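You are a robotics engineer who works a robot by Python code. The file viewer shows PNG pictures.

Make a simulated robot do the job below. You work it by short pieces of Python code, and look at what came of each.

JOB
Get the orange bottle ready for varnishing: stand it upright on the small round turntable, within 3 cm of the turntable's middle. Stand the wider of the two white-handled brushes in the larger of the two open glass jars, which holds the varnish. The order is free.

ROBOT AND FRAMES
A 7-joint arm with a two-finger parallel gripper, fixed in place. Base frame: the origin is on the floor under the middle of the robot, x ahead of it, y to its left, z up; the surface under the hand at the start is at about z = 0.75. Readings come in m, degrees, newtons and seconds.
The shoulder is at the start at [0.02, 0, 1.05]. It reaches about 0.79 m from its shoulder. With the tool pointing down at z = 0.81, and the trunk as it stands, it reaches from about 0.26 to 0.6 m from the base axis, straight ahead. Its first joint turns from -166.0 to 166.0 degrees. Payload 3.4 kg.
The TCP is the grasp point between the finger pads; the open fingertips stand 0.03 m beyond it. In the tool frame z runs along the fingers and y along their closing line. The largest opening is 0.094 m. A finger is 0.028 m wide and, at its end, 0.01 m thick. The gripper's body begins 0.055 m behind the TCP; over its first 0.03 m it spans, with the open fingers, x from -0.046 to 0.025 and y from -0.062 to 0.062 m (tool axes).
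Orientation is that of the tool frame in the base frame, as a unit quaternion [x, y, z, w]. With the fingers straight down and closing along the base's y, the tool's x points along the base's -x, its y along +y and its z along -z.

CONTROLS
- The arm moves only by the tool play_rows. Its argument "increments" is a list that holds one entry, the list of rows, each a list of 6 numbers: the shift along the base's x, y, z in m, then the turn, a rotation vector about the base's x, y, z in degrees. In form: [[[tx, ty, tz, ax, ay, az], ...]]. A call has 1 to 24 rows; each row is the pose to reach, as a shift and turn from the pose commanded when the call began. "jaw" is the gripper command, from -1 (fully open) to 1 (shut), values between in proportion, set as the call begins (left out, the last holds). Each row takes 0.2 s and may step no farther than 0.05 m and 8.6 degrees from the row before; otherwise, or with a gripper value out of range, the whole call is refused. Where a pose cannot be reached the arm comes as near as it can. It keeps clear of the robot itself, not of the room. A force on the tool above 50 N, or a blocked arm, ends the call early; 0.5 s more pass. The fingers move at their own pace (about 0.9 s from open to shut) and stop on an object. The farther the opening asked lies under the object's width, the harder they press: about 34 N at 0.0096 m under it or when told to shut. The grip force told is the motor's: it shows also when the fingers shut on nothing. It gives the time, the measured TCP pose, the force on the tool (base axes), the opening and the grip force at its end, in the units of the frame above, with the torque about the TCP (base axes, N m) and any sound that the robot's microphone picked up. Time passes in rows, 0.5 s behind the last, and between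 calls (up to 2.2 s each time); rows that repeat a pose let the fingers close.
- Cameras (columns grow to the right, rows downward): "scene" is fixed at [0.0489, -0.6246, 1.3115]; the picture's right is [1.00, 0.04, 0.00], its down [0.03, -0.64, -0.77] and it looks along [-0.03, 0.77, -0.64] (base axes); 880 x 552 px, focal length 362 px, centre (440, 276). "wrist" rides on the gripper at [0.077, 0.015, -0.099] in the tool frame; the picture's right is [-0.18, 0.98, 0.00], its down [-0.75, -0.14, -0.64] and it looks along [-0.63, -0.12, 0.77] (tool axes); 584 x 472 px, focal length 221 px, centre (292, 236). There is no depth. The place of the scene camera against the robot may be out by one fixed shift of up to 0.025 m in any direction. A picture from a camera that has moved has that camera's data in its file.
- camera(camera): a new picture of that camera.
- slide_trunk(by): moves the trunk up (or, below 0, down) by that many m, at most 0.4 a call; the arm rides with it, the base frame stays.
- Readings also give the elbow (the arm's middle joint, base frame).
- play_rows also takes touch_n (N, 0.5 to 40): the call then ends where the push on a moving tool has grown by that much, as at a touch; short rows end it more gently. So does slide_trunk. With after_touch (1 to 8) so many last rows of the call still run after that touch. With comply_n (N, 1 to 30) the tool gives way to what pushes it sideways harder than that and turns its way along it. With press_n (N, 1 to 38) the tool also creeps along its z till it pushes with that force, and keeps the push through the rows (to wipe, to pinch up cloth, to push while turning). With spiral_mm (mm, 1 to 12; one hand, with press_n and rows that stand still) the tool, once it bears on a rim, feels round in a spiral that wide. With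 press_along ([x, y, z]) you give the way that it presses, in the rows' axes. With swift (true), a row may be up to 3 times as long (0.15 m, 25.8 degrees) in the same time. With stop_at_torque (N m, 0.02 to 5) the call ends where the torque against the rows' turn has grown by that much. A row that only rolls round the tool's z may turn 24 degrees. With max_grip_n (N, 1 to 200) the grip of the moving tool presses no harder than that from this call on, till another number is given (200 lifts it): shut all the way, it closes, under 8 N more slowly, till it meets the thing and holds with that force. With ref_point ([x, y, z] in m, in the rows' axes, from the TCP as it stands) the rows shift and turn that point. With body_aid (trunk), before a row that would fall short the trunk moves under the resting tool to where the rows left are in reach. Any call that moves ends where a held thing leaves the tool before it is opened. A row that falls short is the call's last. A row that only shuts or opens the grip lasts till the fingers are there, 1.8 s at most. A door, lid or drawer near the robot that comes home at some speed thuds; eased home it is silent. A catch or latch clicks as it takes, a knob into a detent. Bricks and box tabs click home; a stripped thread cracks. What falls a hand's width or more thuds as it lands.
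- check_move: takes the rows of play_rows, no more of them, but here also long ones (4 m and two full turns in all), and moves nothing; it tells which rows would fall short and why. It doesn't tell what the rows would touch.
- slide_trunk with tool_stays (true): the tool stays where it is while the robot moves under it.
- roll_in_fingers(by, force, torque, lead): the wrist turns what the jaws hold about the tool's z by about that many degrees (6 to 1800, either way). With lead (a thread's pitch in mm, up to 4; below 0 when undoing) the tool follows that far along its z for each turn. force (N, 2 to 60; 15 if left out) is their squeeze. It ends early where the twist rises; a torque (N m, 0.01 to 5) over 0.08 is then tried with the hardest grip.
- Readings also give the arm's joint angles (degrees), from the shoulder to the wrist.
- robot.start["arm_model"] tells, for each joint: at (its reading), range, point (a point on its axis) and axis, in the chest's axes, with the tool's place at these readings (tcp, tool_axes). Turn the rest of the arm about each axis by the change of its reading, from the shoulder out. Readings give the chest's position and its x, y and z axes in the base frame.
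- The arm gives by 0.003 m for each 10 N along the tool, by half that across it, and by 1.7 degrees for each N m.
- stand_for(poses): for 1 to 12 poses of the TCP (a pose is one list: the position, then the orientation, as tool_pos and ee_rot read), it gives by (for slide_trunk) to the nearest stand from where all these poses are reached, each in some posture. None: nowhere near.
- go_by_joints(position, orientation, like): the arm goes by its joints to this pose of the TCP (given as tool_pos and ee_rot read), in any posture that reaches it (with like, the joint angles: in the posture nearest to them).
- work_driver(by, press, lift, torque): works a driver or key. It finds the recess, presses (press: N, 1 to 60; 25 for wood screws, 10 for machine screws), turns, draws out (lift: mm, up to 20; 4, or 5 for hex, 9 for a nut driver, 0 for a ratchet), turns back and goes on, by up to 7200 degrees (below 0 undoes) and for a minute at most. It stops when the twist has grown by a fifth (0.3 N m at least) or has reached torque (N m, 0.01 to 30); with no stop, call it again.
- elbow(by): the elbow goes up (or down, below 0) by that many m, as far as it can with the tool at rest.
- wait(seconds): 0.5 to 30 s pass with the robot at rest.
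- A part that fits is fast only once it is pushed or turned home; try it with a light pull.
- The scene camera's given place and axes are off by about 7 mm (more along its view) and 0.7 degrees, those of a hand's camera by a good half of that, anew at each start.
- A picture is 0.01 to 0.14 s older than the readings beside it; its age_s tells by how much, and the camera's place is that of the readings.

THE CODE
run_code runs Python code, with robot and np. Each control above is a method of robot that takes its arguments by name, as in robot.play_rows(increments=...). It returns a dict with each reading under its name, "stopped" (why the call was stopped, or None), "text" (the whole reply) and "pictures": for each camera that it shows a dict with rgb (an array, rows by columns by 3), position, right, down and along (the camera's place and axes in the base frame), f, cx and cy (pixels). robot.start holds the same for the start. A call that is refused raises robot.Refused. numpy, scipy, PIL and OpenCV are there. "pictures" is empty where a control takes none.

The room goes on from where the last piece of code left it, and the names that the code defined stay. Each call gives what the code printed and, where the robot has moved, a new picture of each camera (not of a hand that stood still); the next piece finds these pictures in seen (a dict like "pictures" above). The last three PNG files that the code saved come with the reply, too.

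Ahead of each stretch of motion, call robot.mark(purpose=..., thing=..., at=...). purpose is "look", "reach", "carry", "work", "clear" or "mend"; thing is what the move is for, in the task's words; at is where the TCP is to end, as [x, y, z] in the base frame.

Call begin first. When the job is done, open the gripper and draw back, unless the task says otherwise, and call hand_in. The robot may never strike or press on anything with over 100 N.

Request:
begin()

```text
The code runs in /workdir/runs/start0.
time: 0.0
tool_pos: [0.3882, 0.0074, 1.0702]
ee_rot: [0.0, 1.0, 0.001, -0.002]
force: [-0.7, 0.6, 0.1]
wrist_torque: [0.0, -0.01, -0.03]
width: 0.0942
grasp_force: 0.2
joint angles: [-9.5, 15.7, -12.3, 98.6, -8.1, 65.8, 5.0]
elbow: [0.1402, 0.0122, 1.3505]
trunk travel left (down, up): [-0.168, 0.217]
chest position: [0.0017, 0.0007, 1.0478]
chest axes: [[1.0, -0.0002, -0.0013], [0.0002, 1.0, -0.0008], [0.0013, 0.0008, 1.0]]
at 0 s; pictures: scene, wrist
```

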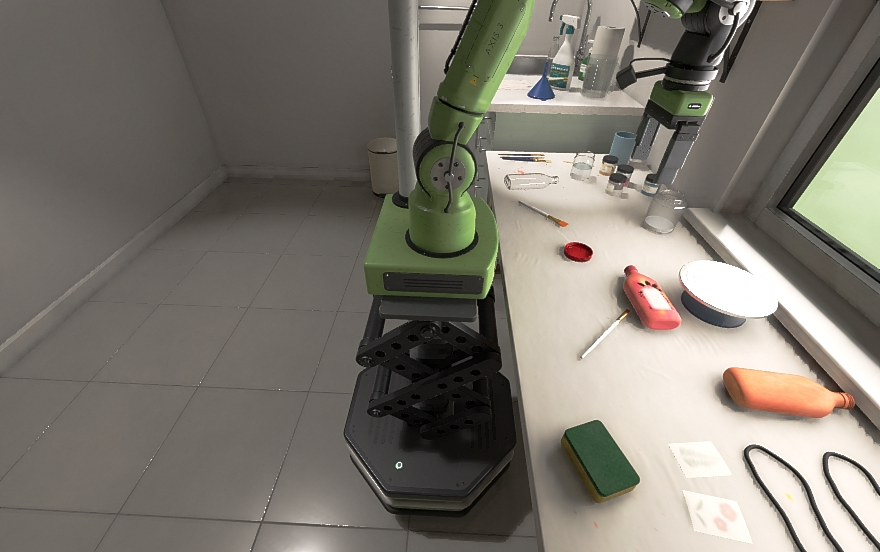

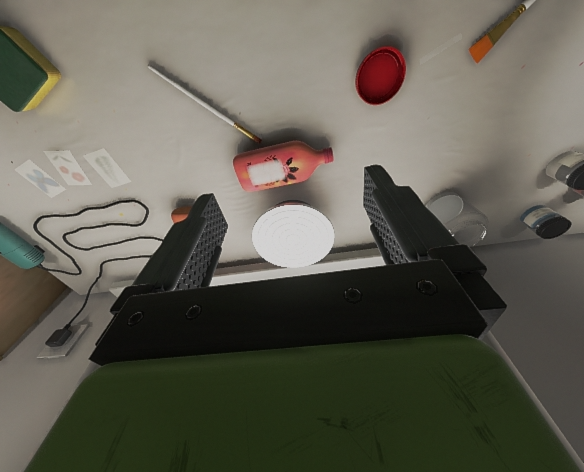

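```python
import numpy as np, cv2
from PIL import Image
st=robot.start
print({k:v for k,v in st.items() if k not in('pictures',)})
for n,p in st['pictures'].items():
    print(n,{k:v for k,v in p.items() if k!='rgb'})
S0=st['pictures']['scene'];W0=st['pictures']['wrist']
def crop(p,x0,y0,x1,y1,s,name,grid=None):
    im=p['rgb'][y0:y1,x0:x1]
    im=cv2.resize(np.ascontiguousarray(im),None,fx=s,fy=s,interpolation=cv2.INTER_CUBIC)
    if grid:
        for x in range((x0//grid+1)*grid,x1,grid):
            X=int((x-x0+0.5)*s); cv2.line(im,(X,0),(X,8),(0,255,255),1); cv2.putText(im,str(x),(X-12,20),0,0.4,(0,160,255),1)
        for y in range((y0//grid+1)*grid,y1,grid):
            Y=int((y-y0+0.5)*s); cv2.line(im,(0,Y),(8,Y),(0,255,255),1); cv2.putText(im,str(y),(10,Y+4),0,0.4,(0,160,255),1)
    Image.fromarray(im).save(name)
crop(S0,480,110,730,280,5,'a.png',20)
crop(S0,600,240,880,440,4,'b.png',20)
crop(W0,0,0,584,300,2,'c.png',20)
```

```text
{'stopped': None, 'text': 'time: 0.0\ntool_pos: [0.3882, 0.0074, 1.0702]\nee_rot: [0.0, 1.0, 0.001, -0.002]\nforce: [-0.7, 0.6, 0.1]\nwrist_torque: [0.0, -0.01, -0.03]\nwidth: 0.0942\ngrasp_force: 0.2\njoint angles: [-9.5, 15.7, -12.3, 98.6, -8.1, 65.8, 5.0]\nelbow: [0.1402, 0.0122, 1.3505]\ntrunk travel left (down, up): [-0.168, 0.217]\nchest position: [0.0017, 0.0007, 1.0478]\nchest axes: [[1.0, -0.0002, -0.0013], [0.0002, 1.0, -0.0008], [0.0013, 0.0008, 1.0]]', 'time': 0.0, 'tool_pos': [0.3882, 0.0074, 1.0702], 'ee_rot': [0.0, 1.0, 0.001, -0.002], 'force': [-0.7, 0.6, 0.1], 'wrist_torque': [0.0, -0.01, -0.03], 'width': 0.0942, 'grasp_force': 0.2, 'joint angles': [-9.5, 15.7, -12.3, 98.6, -8.1, 65.8, 5.0], 'elbow': [0.1402, 0.0122, 1.3505], 'trunk travel left (down, up)': [-0.168, 0.217], 'chest position': [0.0017, 0.0007, 1.0478],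 'chest axes': [[1.0, -0.0002, -0.0013], [0.0002, 1.0, -0.0008], [0.0013, 0.0008, 1.0]], 'arm_model': {'at': [-9.48, 15.7, -12.27, 98.63, -8.05, 65.78, 5.02], 'range': [[-164.0, 164.0], [-84.0, 118.0], [-147.0, 147.0], [2.0, 147.0], [-84.0, 84.0], [-115.0, 115.0], [-172.0, 172.0]], 'point': [[0.0189, -0.0007, -0.1535], [0.0187, -0.0008, 0.0008], [0.0444, 0.0034, 0.0938], [0.1374, 0.0114, 0.3017], [0.3205, 0.0015, 0.2582], [0.3858, 0.0072, 0.2288], [0.3859, 0.0072, 0.1588]], 'axis': [[0.0012, 0.0008, -1.0], [-0.1646, 0.9864, 0.0005], [0.2657, 0.0438, 0.963], [0.0409, 0.9976, -0.0567], [-0.4073, -0.0352, -0.9126], [-0.0873, 0.9962, 0.0006], [0.0015, 0.0007, -1.0]], 'slides': [False, False, False, False, False, False, False], 'tcp': [0.3861, 0.0073, 0.0238], 'tool_axes': [[-1.0, 0.0002, -0.0015], [0.0002, 1.0, 0.0007], [0.0015, 0.0007, -1.0]]}}
scene {'position': array([ 0.0489, -0.6246,  1.3115]), 'right': array([0.9991, 0.0425, 0.    ]), 'down': array([ 0.0273, -0.641 , -0.7671]), 'along': array([-0.0326,  0.7664, -0.6416]), 'f': 362.0, 'cx': 440.0, 'cy': 276.0, 'age_s': 0.114}
wrist {'position': array([0.3124, 0.0219, 1.1681]), 'right': array([ 0.1846,  0.9828, -0.0022]), 'down': array([ 0.755 , -0.1403,  0.6405]), 'along': array([ 0.6292, -0.12  , -0.768 ]), 'f': 221.3, 'cx': 292.0, 'cy': 236.0, 'age_s': 0.088}
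at 0 s; pictures: a.png, b.png, c.png
```

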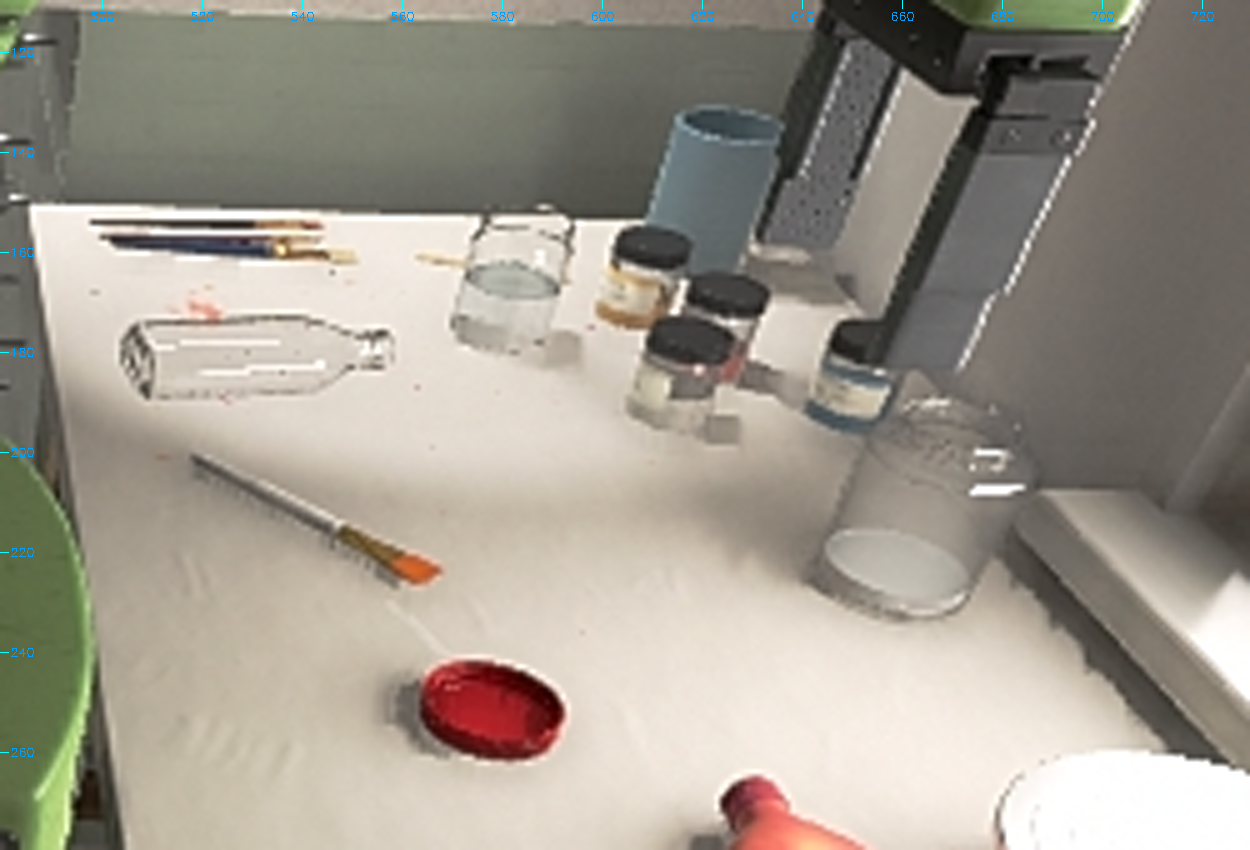

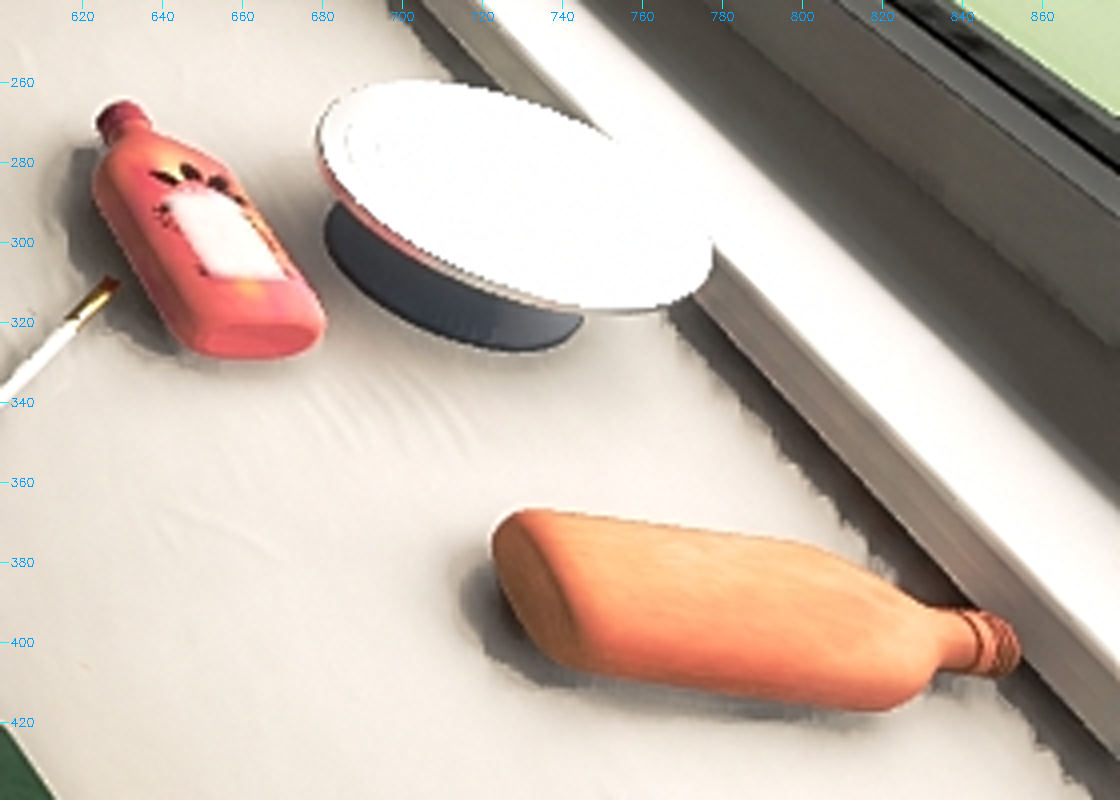

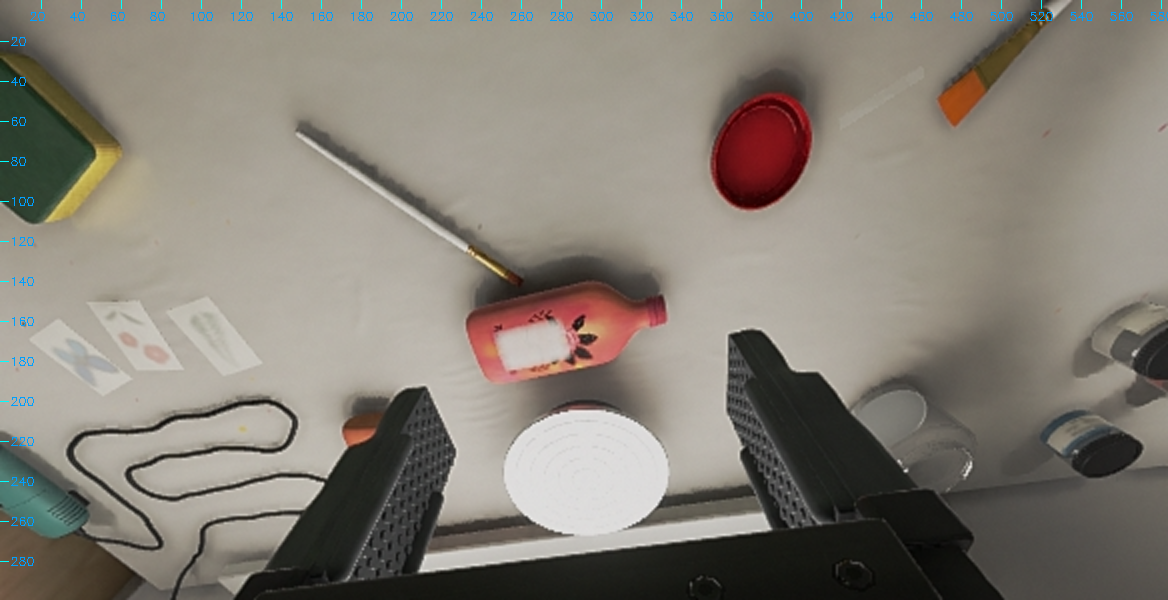

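```python
from scipy.spatial.transform import Rotation as Rot
np.set_printoptions(precision=4,suppress=True)
def ray(p,u,v):
    d=p['along']+p['right']*(u-p['cx'])/p['f']+p['down']*(v-p['cy'])/p['f']
    return np.array(p['position']),d/np.linalg.norm(d)
def onz(p,u,v,z):
    o,d=ray(p,u,v);return o+d*(z-o[2])/d[2]
def proj(p,X):
    X=np.asarray(X,float)-p['position'];z=X@p['along']
    return np.stack([p['cx']+p['f']*(X@p['right'])/z,p['cy']+p['f']*(X@p['down'])/z],-1)
def tri(*obs):
    A=np.zeros((3,3));b=np.zeros(3)
    for p,u,v in obs:
        o,d=ray(p,u,v);M=np.eye(3)-np.outer(d,d);A+=M;b+=M@o
    X=np.linalg.solve(A,b)
    return X,[np.round(proj(p,X)-[u,v],1) for p,u,v in obs]
crop(S0,540,300,780,552,4,'a.png',20)
crop(W0,130,30,420,280,4,'b.png',20)
crop(W0,400,130,584,280,6,'c.png',20)
print('brush narrow end',tri((S0,580.5,358.5),(W0,148.5,64.5)))
print('brush narrow tip',tri((S0,628,309.5),(W0,259,140)))
print('lid',tri((S0,578,250.5),(W0,381,76)))
print('wide tip',tri((S0,565.5,225),(W0,472,55.5)))
print('turntable',tri((S0,727,287),(W0,293,236)))
print('pink cap',tri((S0,629.5,267),(W0,332,154)))
```

```text
brush narrow end (array([ 0.291 , -0.1909,  0.7567]), [array([-2. , -0.5]), array([0.4, 3. ])])
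brush narrow tip (array([ 0.4232, -0.0599,  0.7596]), [array([-2. , -0.1]), array([-0.2,  2.3])])
lid (array([0.3666, 0.1432, 0.7674]), [array([-1.3, -0.3]), array([-1.1,  2.7])])
wide tip (array([0.3648, 0.2685, 0.7653]), [array([-0.6, -0.2]), array([-1. ,  1.5])])
turntable (array([ 0.6178, -0.0344,  0.8057]), [array([-3.7,  1. ]), array([-0.1,  3. ])])
pink cap (array([0.464 , 0.0634, 0.7789]), [array([-1.6,  0.1]), array([-0.4,  2. ])])
at 0 s; pictures: a.png, b.png, c.png
```

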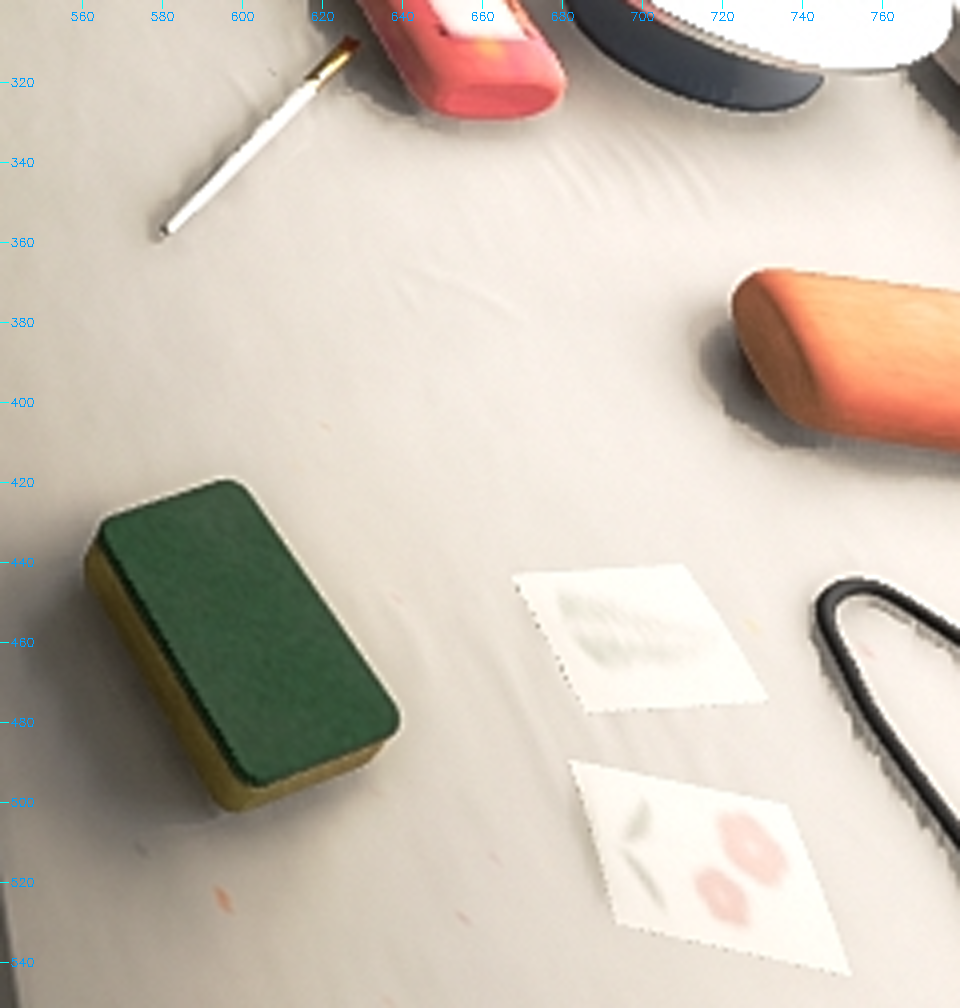

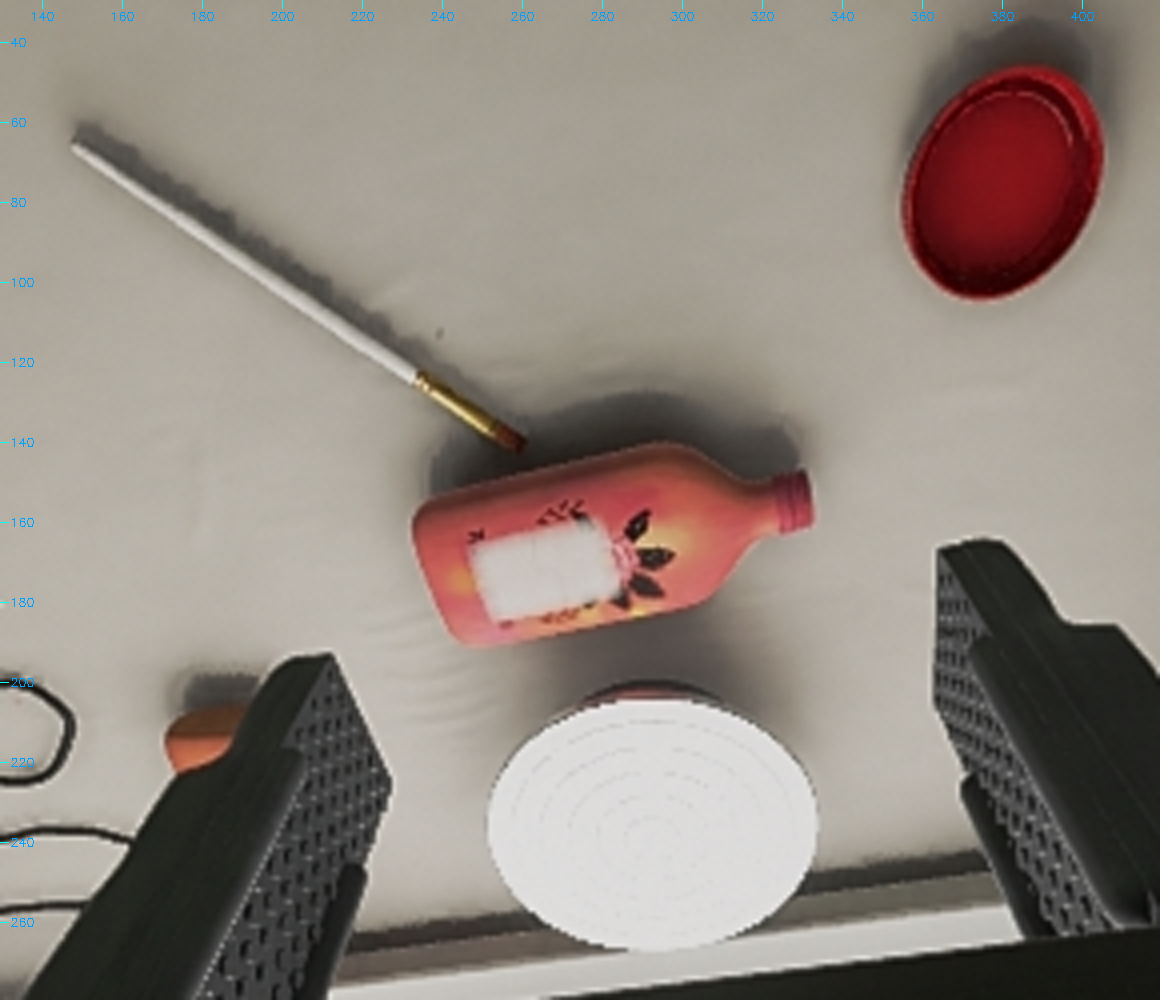

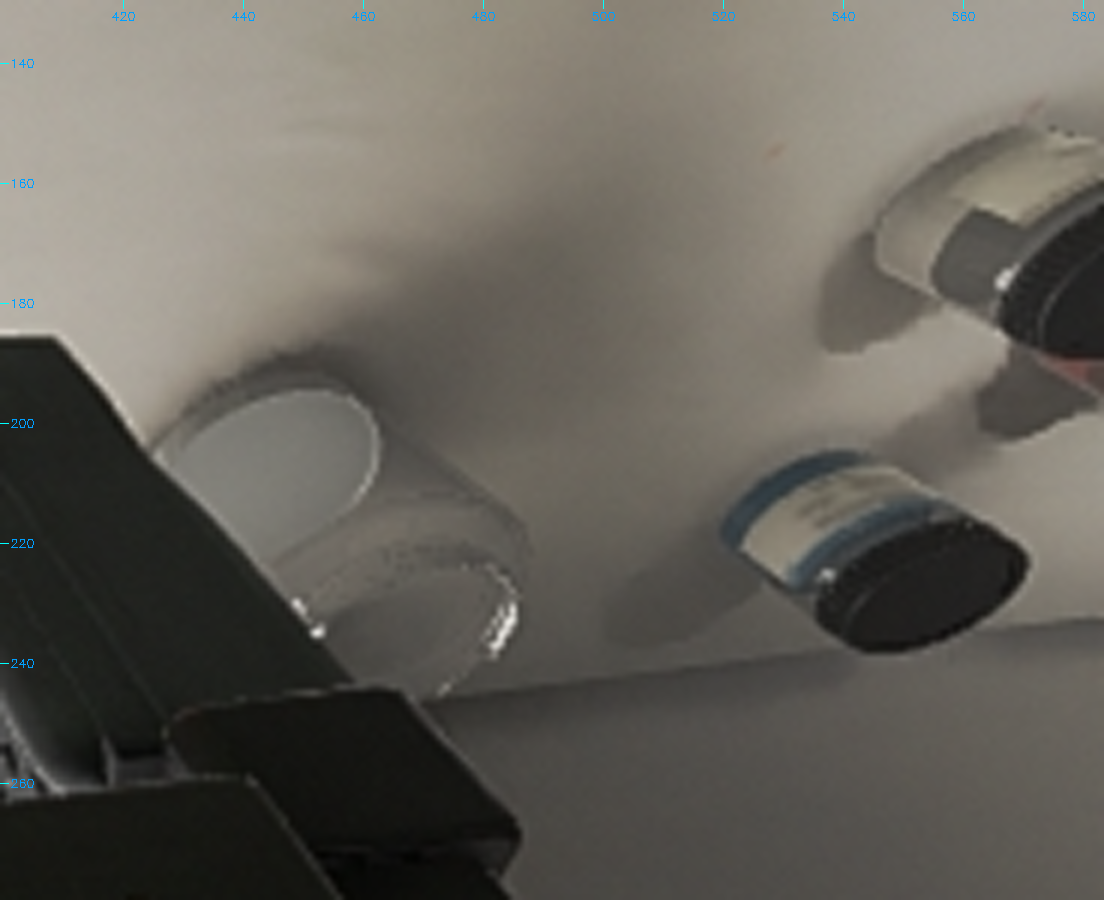

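```python
crop(W0,0,130,170,260,6,'a.png',20)
crop(S0,610,90,730,240,7,'b.png',20)
crop(S0,505,190,605,270,10,'c.png',10)
for n,(u,v,z) in dict(bot=(733.5,388,0.775),neck=(852,402,0.775),wb_end=(518.5,201.5,0.757),wb_fer=(548,216.5,0.757),wb_tip=(566,225,0.755),jar=(658.5,223,0.765),jar2=(580,175,0.755),sill=(780,313,0.75),sill2=(850,415,0.75)).items():
    print(n,onz(S0,u,v,z))
```

```text
bot [ 0.5286 -0.2568  0.775 ]
neck [ 0.7067 -0.2752  0.775 ]
wb_end [0.2534 0.4157 0.757 ]
wb_fer [0.3296 0.3267 0.757 ]
wb_tip [0.3736 0.2844 0.755 ]
jar [0.6338 0.2901 0.765 ]
jar2 [0.4995 0.6271 0.755 ]
sill [ 0.7575 -0.0469  0.75  ]
sill2 [ 0.7144 -0.2837  0.75  ]
at 0 s; pictures: a.png, b.png, c.png
```

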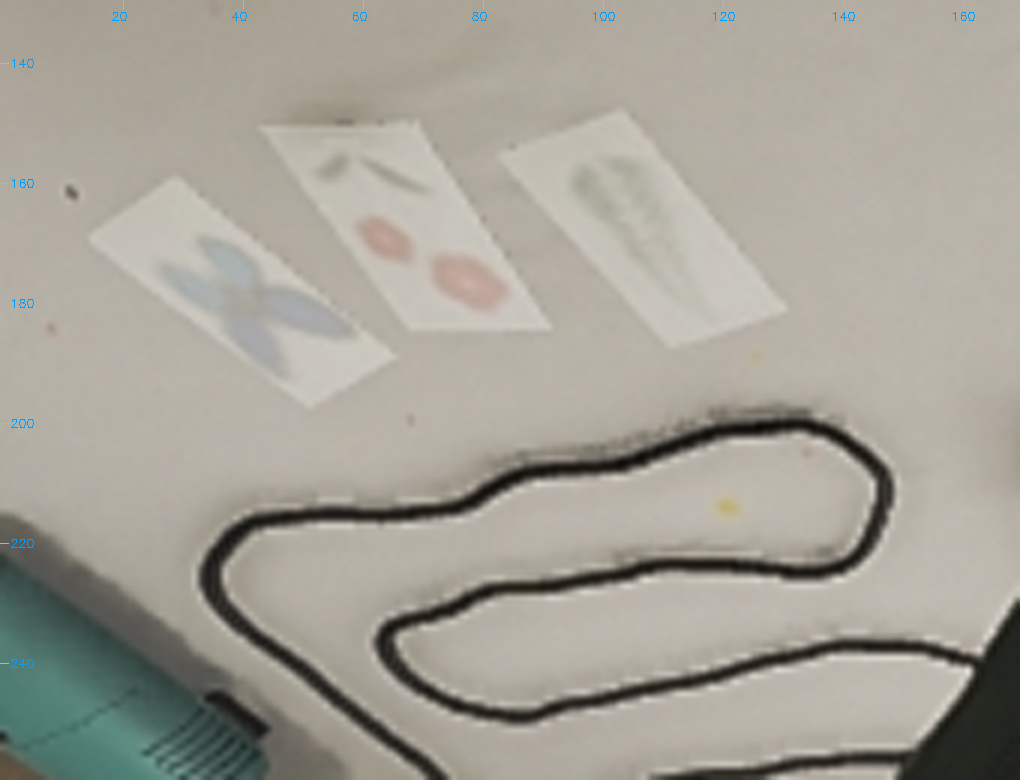

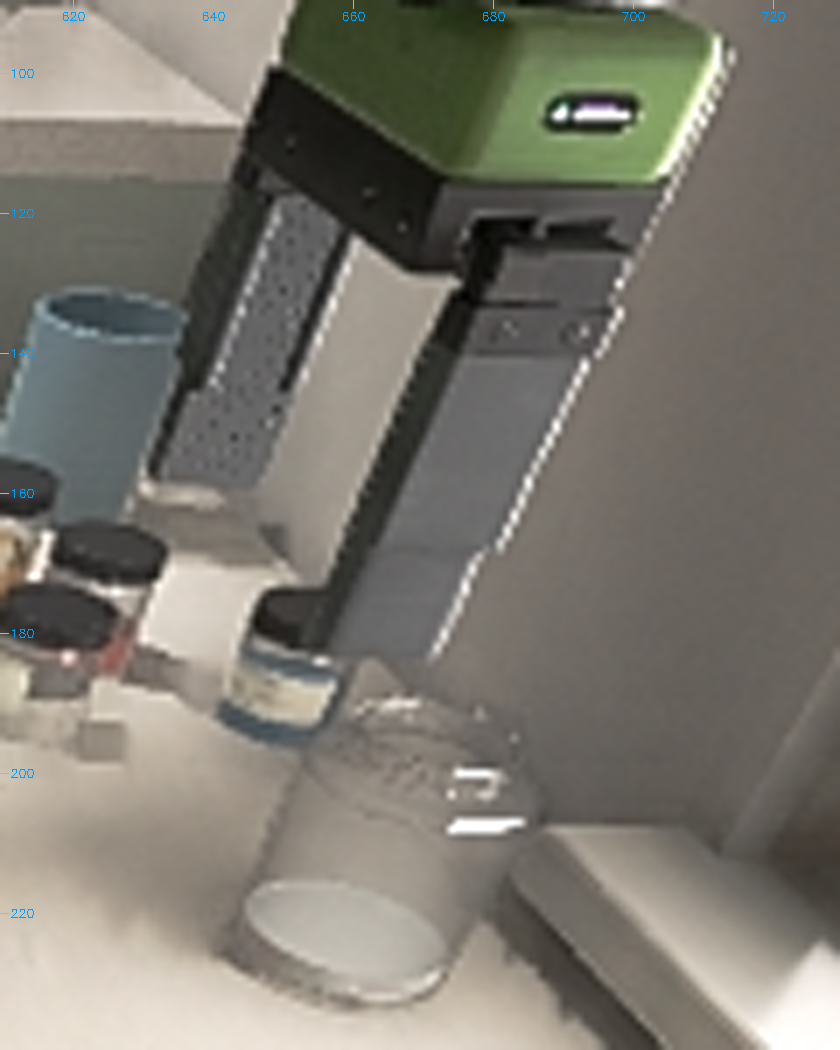

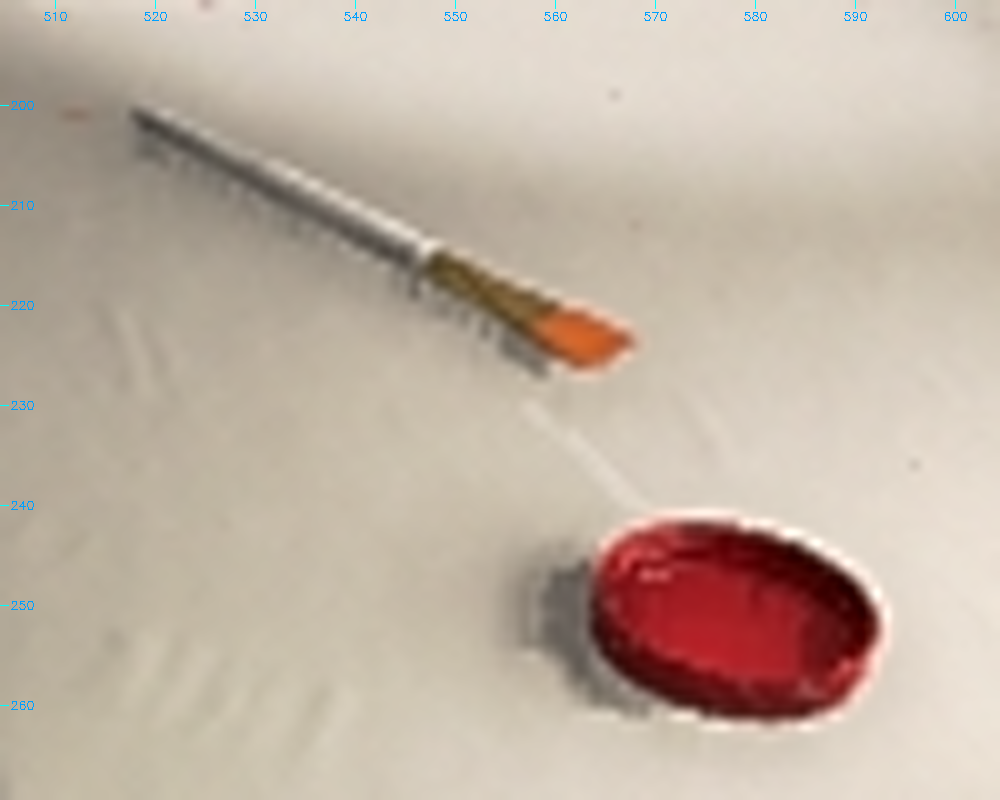

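```python
from scipy.optimize import least_squares
def pose(r): return np.array(r['tool_pos']),Rot.from_quat(r['ee_rot'])
P0,R0=pose(st)
def adj(p,dp,dr,Rt=None):
    q=dict(p)
    if Rt is not None: dp=Rt.apply(dp);dr=Rt.apply(dr)
    R=Rot.from_rotvec(dr)
    q['position']=p['position']+dp
    for k in('right','down','along'):q[k]=R.apply(p[k])
    return q
# (scene uv, wrist uv, height over table or None)
C=[((668.25,443.5),(625/6,130+108/6),0),((710.5,441),(789/6,130+310/6),0),((732,475.25),(673/6,130+349/6),0),((687,478.25),(497/6,130+153/6),0),
((540+569/4,300+759/4),(418/6,130+121/6),0),((540+786/4,300+805/4),(553/6,130+330/6),0),((540+852/4,300+975/4),(411/6,130+331/6),0),((540+615/4,300+922/4),(258/6,130+126/6),0),
((580.5,358.25),(148,66.5),0.004),((617.75,320),(235,124.5),0.004),((628.75,310),(260.75,141.25),0.004),
((568.3,224),(477.5,63.5),0.005),((563.5,227),(468.5,49),0.005),((578.6,251.3),(380.8,75.7),None)]
def res(x):
    S=adj(S0,x[0:3],x[3:6]);W=adj(W0,x[6:9],x[9:12],R0);zt=x[12];hw=x[13]
    r=list(x[0:3]/0.013)+list(x[3:6]/np.radians(0.5))+list(x[6:9]/0.003)+list(x[9:12]/np.radians(0.3))+[(zt-0.75)/0.006,(hw-0.011)/0.003]
    for i,(s,w,h) in enumerate(C):
        X=x[14+3*i:17+3*i]
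        r+=list((proj(S,X)-s)/0.5)+list((proj(W,X)-w)/0.5)
        if h is not None:r.append((X[2]-zt-h)/0.001)
    T=lambda *a:P0+R0.apply(a)
    for X,uv in[(T(hw,.047,.03),(632.9,158.3)),(T(-hw,.047,.03),(646.4,159.6)),(T(hw,-.057,.03),(656.9,183.6)),(T(-hw,-.057,.03),(671.9,184))]: r+=list((proj(S,X)-uv)/1.0)
    for X,uv in[(T(hw,.047,.03),(364.5,167.5)),(T(-hw,.047,.03),(363.75,205.75)),(T(hw,-.047,.03),(212.75,193.75)),(T(-hw,-.047,.03),(228,225))]: r+=list((proj(W,X)-uv)/1.5)
    return np.array(r)
x0=np.r_[np.zeros(12),0.75,0.011,np.concatenate([tri((S0,*s),(W0,*w))[0] for s,w,h in C])]
o=least_squares(res,x0,x_scale=0.01);x=o.x
print(x[:3],np.degrees(x[3:6]),x[6:9],np.degrees(x[9:12]),x[12:14],o.cost);print(np.round(o.fun,1))
cov=np.linalg.inv(o.jac.T@o.jac);print(np.sqrt(np.diag(cov))[:17])
cal=x[:14].copy()
S=adj(S0,x[0:3],x[3:6]);W=adj(W0,x[6:9],x[9:12],R0);zt=x[12]
for n,(u,v,z) in dict(bot=(733.5,388,0.022),neck=(852,402,0.022),wb_end=(518.5,201.5,0.005),wb_fer=(548,216.5,0.005),wb_tip=(566,225,0.005),jar=(659,223,0.012),jar2=(580,175,0.0),sill=(780,313,0),sill2=(850,415,0)).items():
    print(n,onz(S,u,v,zt+z))
print(tri((S,727,287),(W,293,236)))
```

```text
[-0.0066  0.0068 -0.0108] [ 0.0636 -0.6097  0.0455] [-0.0036  0.0008  0.002 ] [-0.0413  0.1332 -0.0387] [0.7519 0.0129] 14.036391641551424
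[-0.5  0.5 -0.8  0.1 -1.2  0.1 -1.2  0.3  0.7 -0.1  0.4 -0.1  0.3  0.6
 -0.6  0.1 -0.1  0.8  0.   0.2 -0.1 -0.  -0.3 -0.1  0.6 -0.4 -0.3 -0.7
 -0.6 -0.6  0.1 -0.2  1.  -0.1 -0.2  0.  -0.1  0.3 -0.   0.4 -0.1  0.
 -0.7 -0.1 -0.1  0.   0.   0.1  0.  -0.1  0.2  0.2 -0.1  0.4  1.7  0.2
  0.2 -1.2 -0.1 -0.4  1.2  0.7  0.   1.1 -0.4 -0.3 -0.2  0.4 -0.3  1.5
 -0.1 -0.  -0.6 -0.3  0.2  0.   0.  -0.1 -0.  -1.6 -0.5 -0.2  0.8 -0.1
  0.3  0.4 -0.6 -0.9 -0.1 -0.1  0.  -0.4  0.4 -0.4 -0.5  0.6  0.2  0.2
  0.3]
[0.0051 0.0059 0.0043 0.0036 0.0049 0.0043 0.0009 0.0007 0.0011 0.0034
 0.0042 0.004  0.0033 0.0005 0.002  0.0037 0.0033]
bot [ 0.5235 -0.252   0.7739]
neck [ 0.7025 -0.2689  0.7739]
wb_end [0.2491 0.4093 0.7569]
wb_fer [0.3246 0.3228 0.7569]
wb_tip [0.3672 0.2785 0.7569]
jar [0.6309 0.2939 0.7639]
jar2 [0.4964 0.6313 0.7519]
sill [ 0.7504 -0.0436  0.7519]
sill2 [ 0.707  -0.279   0.7519]
(array([ 0.6135, -0.0317,  0.8074]), [array([-2.1,  0.6]), array([-0.1,  1.7])])
at 0 s; pictures: none, as the robot has not moved
```

```python
# turntable rim
def circ(c,r,n=360):
    a=np.linspace(0,2*np.pi,n);return np.c_[c[0]+r*np.cos(a),c[1]+r*np.sin(a),np.full(n,c[2])]
def sd(poly,pts):
    h=cv2.convexHull(poly.astype(np.float32)*100)
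    return [cv2.pointPolygonTest(h,(float(p[0]*100),float(p[1]*100)),True)/100 for p in pts]
ts=np.array([(317,140),(335,100),(400,80),(480,88),(560,112),(713,258),(690,295),(630,310),(540,298),(460,270),(380,225),(335,182)])/4+[600,240]
tw=np.array([(488,825),(530,742),(650,699),(770,737),(818,822),(780,903),(660,949),(535,910)])/4+[130,30]
o=least_squares(lambda x:np.r_[sd(proj(S,circ(x[:3],x[3])),ts),sd(proj(W,circ(x[:3],x[3])),tw)],[0.61,-0.03,0.81,0.08],diff_step=1e-3);print('tt',o.x,o.fun);TT=o.x
# bottle silhouette
im=S0['rgb'].astype(float)
m=((im[...,0]-im[...,2])/(im[...,0]+1)>0.33);mm=np.zeros_like(m);mm[360:425,715:862]=m[360:425,715:862]
cs,_=cv2.findContours(mm.astype(np.uint8),cv2.RETR_EXTERNAL,cv2.CHAIN_APPROX_NONE);c=max(cs,key=len)[:,0]+0.5
def bottle(x,n=60):
    bx,by,yaw,a,b,L1,L2,L,rn,e=x
    t=np.linspace(0,2*np.pi,n);ax=np.array([np.cos(yaw),np.sin(yaw),0]);sy=np.array([-np.sin(yaw),np.cos(yaw),0]);up=np.array([0,0,1.])
    rings=[]
    prof=[(0,a-.004,b-.004,e),(.004,a,b,e),(L1,a,b,e)]
    for s in np.linspace(0,1,7)[1:]:
        k=(1+np.cos(np.pi*s))/2;prof.append((L1+(L2-L1)*s,rn+(a-rn)*k,rn+(b-rn)*k,2+(e-2)*k))
    prof.append((L,rn,rn,2))
    for s,A,B,E in prof:
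        cx=np.sign(np.cos(t))*np.abs(np.cos(t))**(2/E);cy=np.sign(np.sin(t))*np.abs(np.sin(t))**(2/E)
        rings.append(np.array([bx,by,zt+b])+s*ax+np.outer(A*cx,sy)+np.outer(B*cy,up))
    return rings
def sil(p,rings,pts):
    return np.max([sd(proj(p,np.r_[rings[i],rings[i+1]]),pts) for i in range(len(rings)-1)],0)
be=np.array([(497,535),(515,530),(545,560),(572,610),(584,652),(570,664)])/4+[600,240]
def f(x): 
    r=bottle(x);return np.r_[sil(S,r,c[::3])-0.5,sd(proj(S,r[0]),be),(x[9]-2.5)/1]
o=least_squares(f,[0.523,-0.252,-0.1,0.036,0.022,0.12,0.155,0.18,0.012,2.5],diff_step=1e-3);print(o.x,np.std(o.fun));B=o.x
def overlay(p,curves,x0,y0,x1,y1,s,name):
    im=cv2.resize(np.ascontiguousarray(p['rgb'][y0:y1,x0:x1]),None,fx=s,fy=s,interpolation=cv2.INTER_CUBIC)
    for cu in curves:
        cv2.polylines(im,[((proj(p,cu)-[x0,y0])*s).astype(np.int32)],False,(0,200,255),1)
    Image.fromarray(im).save(name)
overlay(S,bottle(B),700,350,870,430,7,'a.png')
# jar liquid surface
js=np.array([(245,905),(270,884),(320,882),(380,897),(430,927),(447,955),(420,980),(370,984),(300,962),(260,935)])/7+[610,90]
jw=np.array([(170,462),(220,415),(310,390),(365,405),(380,445),(355,503),(280,552)])/6+[400,130]
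o=least_squares(lambda x:np.r_[sd(proj(S,circ(x[:3],x[3])),js),sd(proj(W,circ(x[:3],x[3])),jw)],[0.63,0.29,0.765,0.04],diff_step=1e-3);print('jar',o.x,o.fun);J=o.x
cur=[circ(J[:3],J[3]),circ([J[0],J[1],zt+.085],0.044),circ([J[0],J[1],zt+.11],0.035)]
overlay(S,cur,630,175,700,245,12,'b.png');overlay(W,cur,415,180,500,260,10,'c.png')
```

```text
tt [ 0.616  -0.0313  0.8107  0.0872] [-0.4865 -0.4222 -0.6899 -0.6025 -0.8189  0.1973 -0.3289 -0.5579 -0.2268
 -0.122  -0.4433 -0.591   0.1765  0.6734  0.6712  0.8572  0.3591  0.4069
  0.2796  0.4955]
[ 0.5226 -0.2536 -0.0464  0.0311  0.0243  0.1382  0.1342  0.1731  0.0161
  4.0828] 3.851634181094944
jar [0.6332 0.2957 0.763  0.0377] [-0.1279 -0.4333 -0.3029 -0.0858  0.2866  0.2468 -0.2186 -0.5555 -0.0651
  0.2033  0.0355 -0.161   0.4013  0.0731  0.1248 -0.2982  0.1164]
at 0 s; pictures: a.png, b.png, c.png
```

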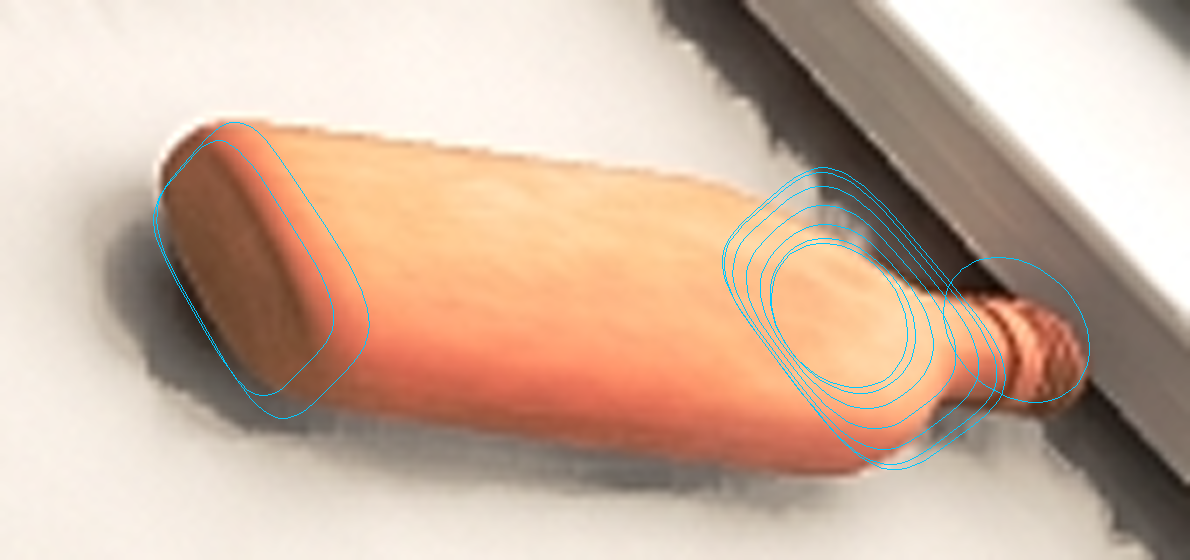

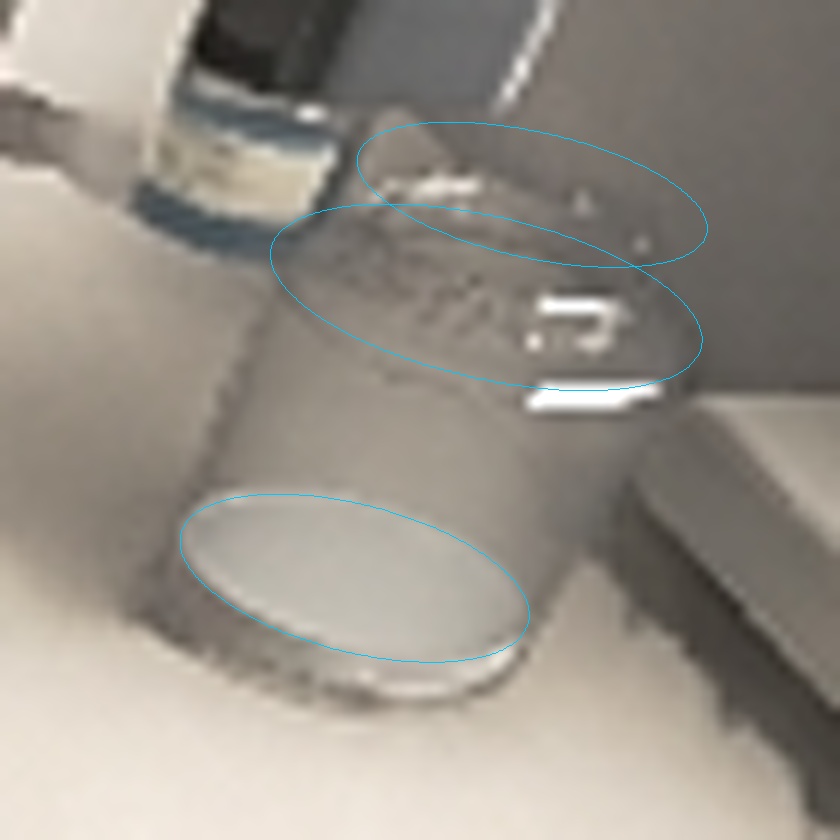

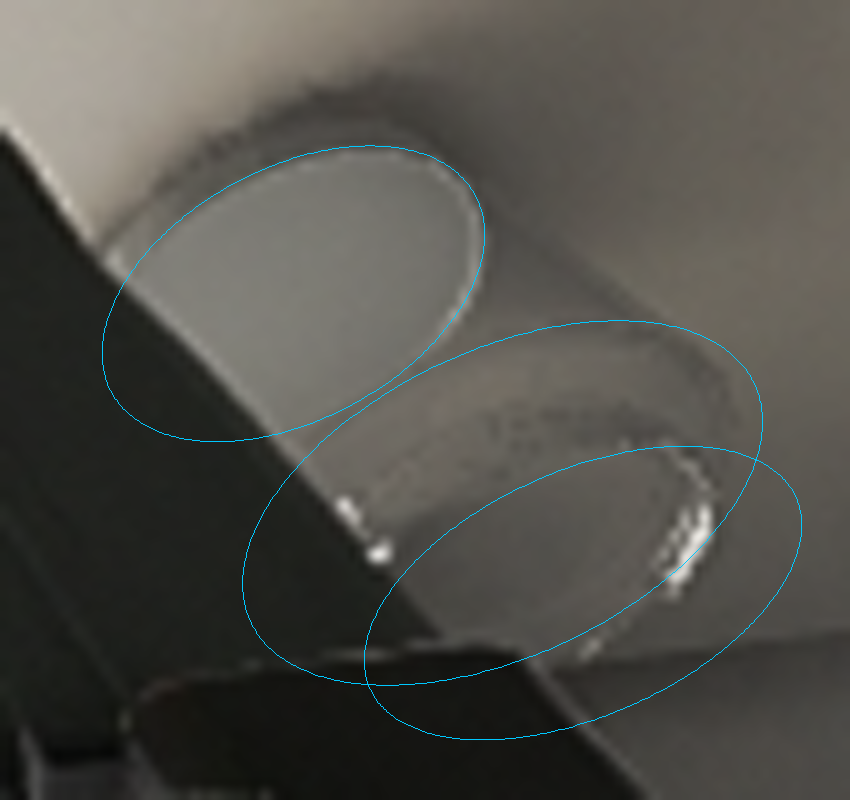

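```python
c=np.array([(160,185),(178,145),(225,121),(300,126),(400,138),(500,150),(600,163),(700,176),(760,195),(830,230),(915,290),(960,295),(1010,297),(1060,320),(1087,360),(1075,402),(1040,416),(990,402),(945,402),(915,440),(870,468),(820,476),(700,461),(600,447),(500,433),(400,419),(300,402),(250,378),(205,320),(170,245)])/7+[700,350]
be=np.array([(165,180),(190,150),(215,155),(255,205),(295,280),(312,345),(295,385),(260,375)])/7+[700,350]
bw=np.array([(165,740),(175,718),(200,708),(240,706),(175,770)])/4+[130,30]
def f(x): 
    r=bottle(x);return np.r_[sil(S,r,c),np.array(sd(proj(S,r[0]),be))*0.7,sil(W,r,bw),(x[9]-2.5)/1]
o=least_squares(f,[0.523,-0.252,-0.1,0.036,0.022,0.12,0.155,0.18,0.012,2.5],diff_step=1e-3);print(o.x,np.std(o.fun),np.degrees(o.x[2]));B=o.x
overlay(S,bottle(B),700,350,870,430,7,'a.png')
overlay(W,bottle(B),150,190,260,290,7,'b.png')
crop(S0,660,0,880,460,3,'c.png',20)
# sill / wall lines
for u,v in[(690,208),(715,208),(722,208),(800,329),(880,408)]:
    print([onz(S,u,v,z) for z in(0.77,0.79)])
for u,v in[(480,245),(560,235),(220,267),(370,248)]: print(onz(W,u,v,zt))
for u,v in[(220,273),(370,254)]: print([onz(W,u,v,z) for z in(0.77,0.79)])
```

```text
[ 0.5277 -0.2465 -0.1069  0.0345  0.0186  0.1191  0.1522  0.1741  0.0124
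  3.3282] 0.5579668941293425 -6.124911315518054
[array([0.7543, 0.3766, 0.77  ]), array([0.7275, 0.3391, 0.79  ])]
[array([0.8303, 0.3813, 0.77  ]), array([0.8006, 0.3437, 0.79  ])]
[array([0.8516, 0.3827, 0.77  ]), array([0.8211, 0.345 , 0.79  ])]
[array([ 0.737, -0.106,  0.77 ]), array([ 0.7108, -0.1252,  0.79  ])]
[array([ 0.7443, -0.2751,  0.77  ]), array([ 0.7178, -0.288 ,  0.79  ])]
[0.7686 0.4175 0.7519]
[0.7686 0.5958 0.7519]
[ 0.7266 -0.2567  0.7519]
[0.7289 0.1465 0.7519]
[array([ 0.7312, -0.2538,  0.77  ]), array([ 0.7102, -0.2398,  0.79  ])]
[array([0.7317, 0.1419, 0.77  ]), array([0.7107, 0.1359, 0.79  ])]
at 0 s; pictures: a.png, b.png, c.png
```

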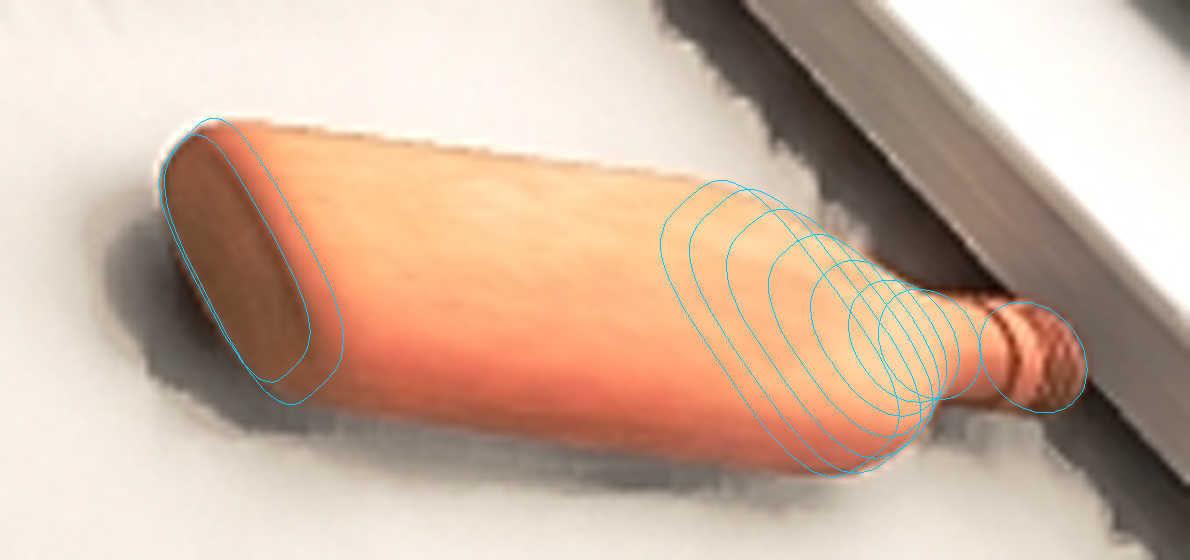

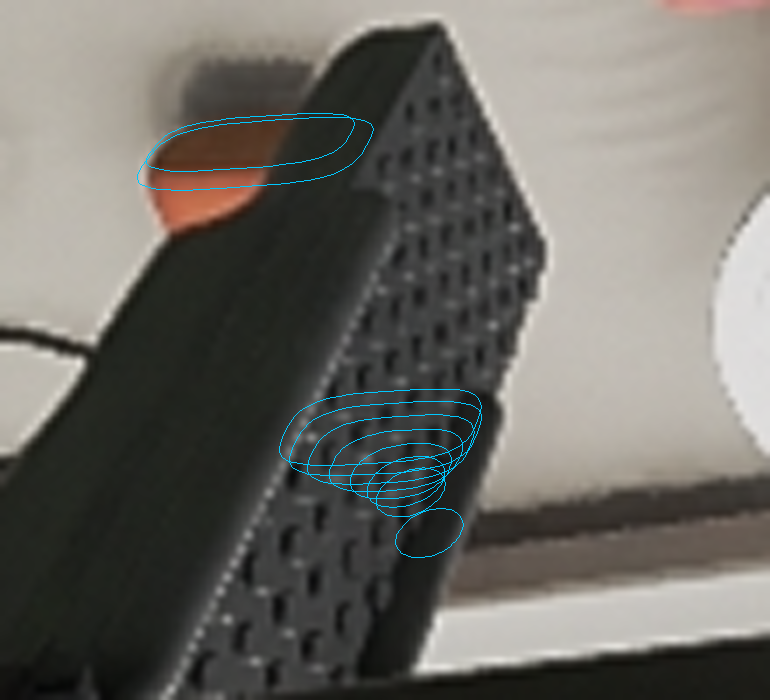

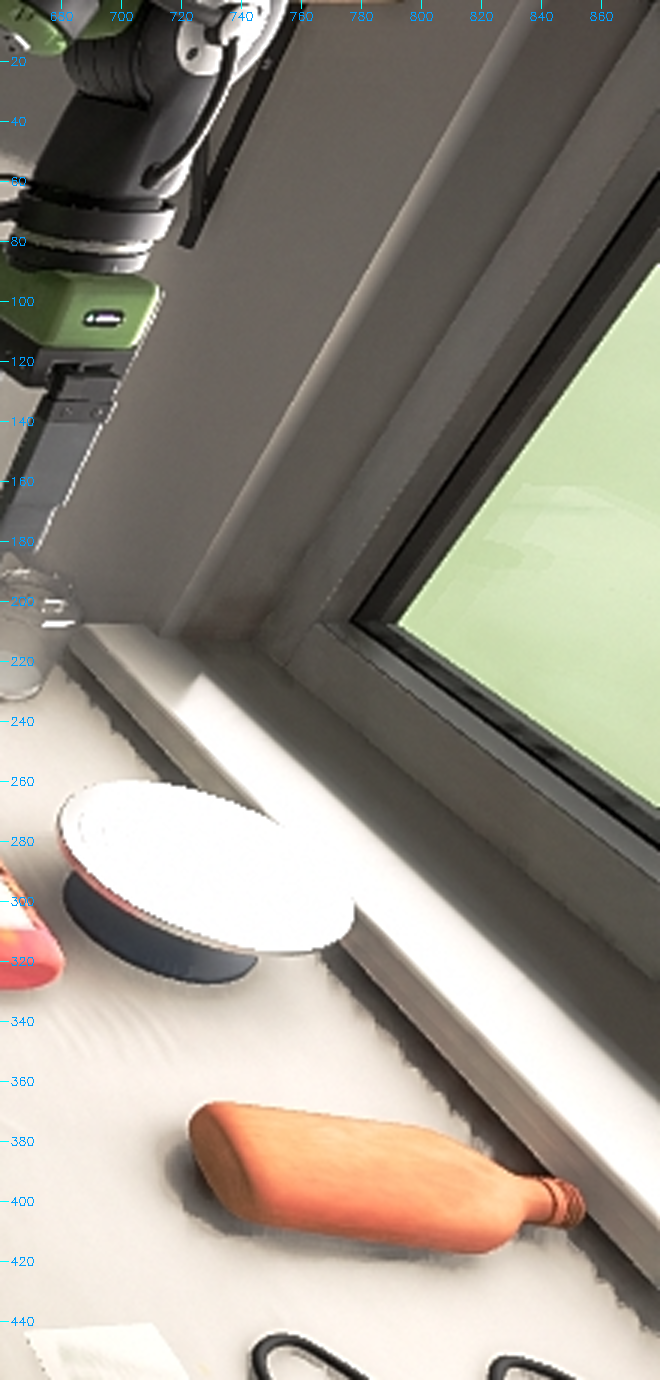

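```python
from scipy.spatial.transform import Slerp
UP=np.array([0,0,1.])
def hdir(deg): return np.array([np.cos(np.radians(deg)),np.sin(np.radians(deg)),0])
def frame(z,x):
    z=z/np.linalg.norm(z);x=x-z*(x@z);x/=np.linalg.norm(x);return Rot.from_matrix(np.c_[x,np.cross(z,x),z])
def R_pick(az,beta):  # az: direction of the end that is to go down; tool leans toward it by beta
    t=hdir(az);b=np.radians(beta);return frame(-UP*np.cos(b)+t*np.sin(b),t)
def R_place(az,beta):
    b=np.radians(beta);return frame(hdir(az)*np.cos(b)-UP*np.sin(b),-UP)
cmdP,cmdR=P0.copy(),R0
def rows_of(poses): return [list(map(float,np.r_[p-cmdP,np.degrees((R*cmdR.inv()).as_rotvec())])) for p,R in poses]
def pl(p,R): return list(map(float,np.r_[p,R.as_quat()]))
am=st['arm_model']
def fk(q,chest=np.array(st['chest position'])):
    R=Rot.identity();t=np.zeros(3);pts=[]
    for i in range(7):
        p=np.array(am['point'][i]);a=np.array(am['axis'][i]);a/=np.linalg.norm(a)
        pts.append(R.apply(p)+t+chest)
        Ri=Rot.from_rotvec(a*np.radians(q[i]-am['at'][i]));t=t+R.apply(p-Ri.apply(p));R=R*Ri
    return R.apply(am['tcp'])+t+chest,R*Rot.from_matrix(np.array(am['tool_axes']).T),np.array(pts)
Rb=R_pick(-48,22);gb=np.array([0.276,0.379,zt+0.005])
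pb=gb-Rb.apply([-0.008,0,0.027])
tests={'brush pick':(pb,Rb),'jar':(np.array([0.61,0.28,0.91]),R_place(35,22)),'jar hi':(np.array([0.61,0.28,1.03]),R_place(35,22)),
'bot1 -20':(np.array([0.585,-0.253,0.788]),R_pick(174,-20)),'bot1 0':(np.array([0.585,-0.253,0.788]),R_pick(174,0)),'bot1 +20':(np.array([0.585,-0.253,0.788]),R_pick(174,20)),
'bot2':(np.array([0.44,-0.23,0.788]),R_pick(205,22)),'tt':(np.array([0.6,-0.031,0.9]),R_place(0,22))}
for n,(p,R) in tests.items():
    print(n,robot.stand_for(poses=[pl(p,R)])['text'])
print(robot.check_move(increments=[rows_of([(pb+[0,0,0.1],Rb),(pb,Rb),(pb+[0,0,0.15],Rb),tests['jar hi'],tests['jar']])])['text'])
```

```text
brush pick by: -0.1
jar by: 0.0
jar hi by: 0.0
bot1 -20 by: -0.1
bot1 0 by: None
bot1 +20 by: None
bot2 by: 0.0
tt by: 0.0
every row is in reach
at 0 s; pictures: scene, wrist
```

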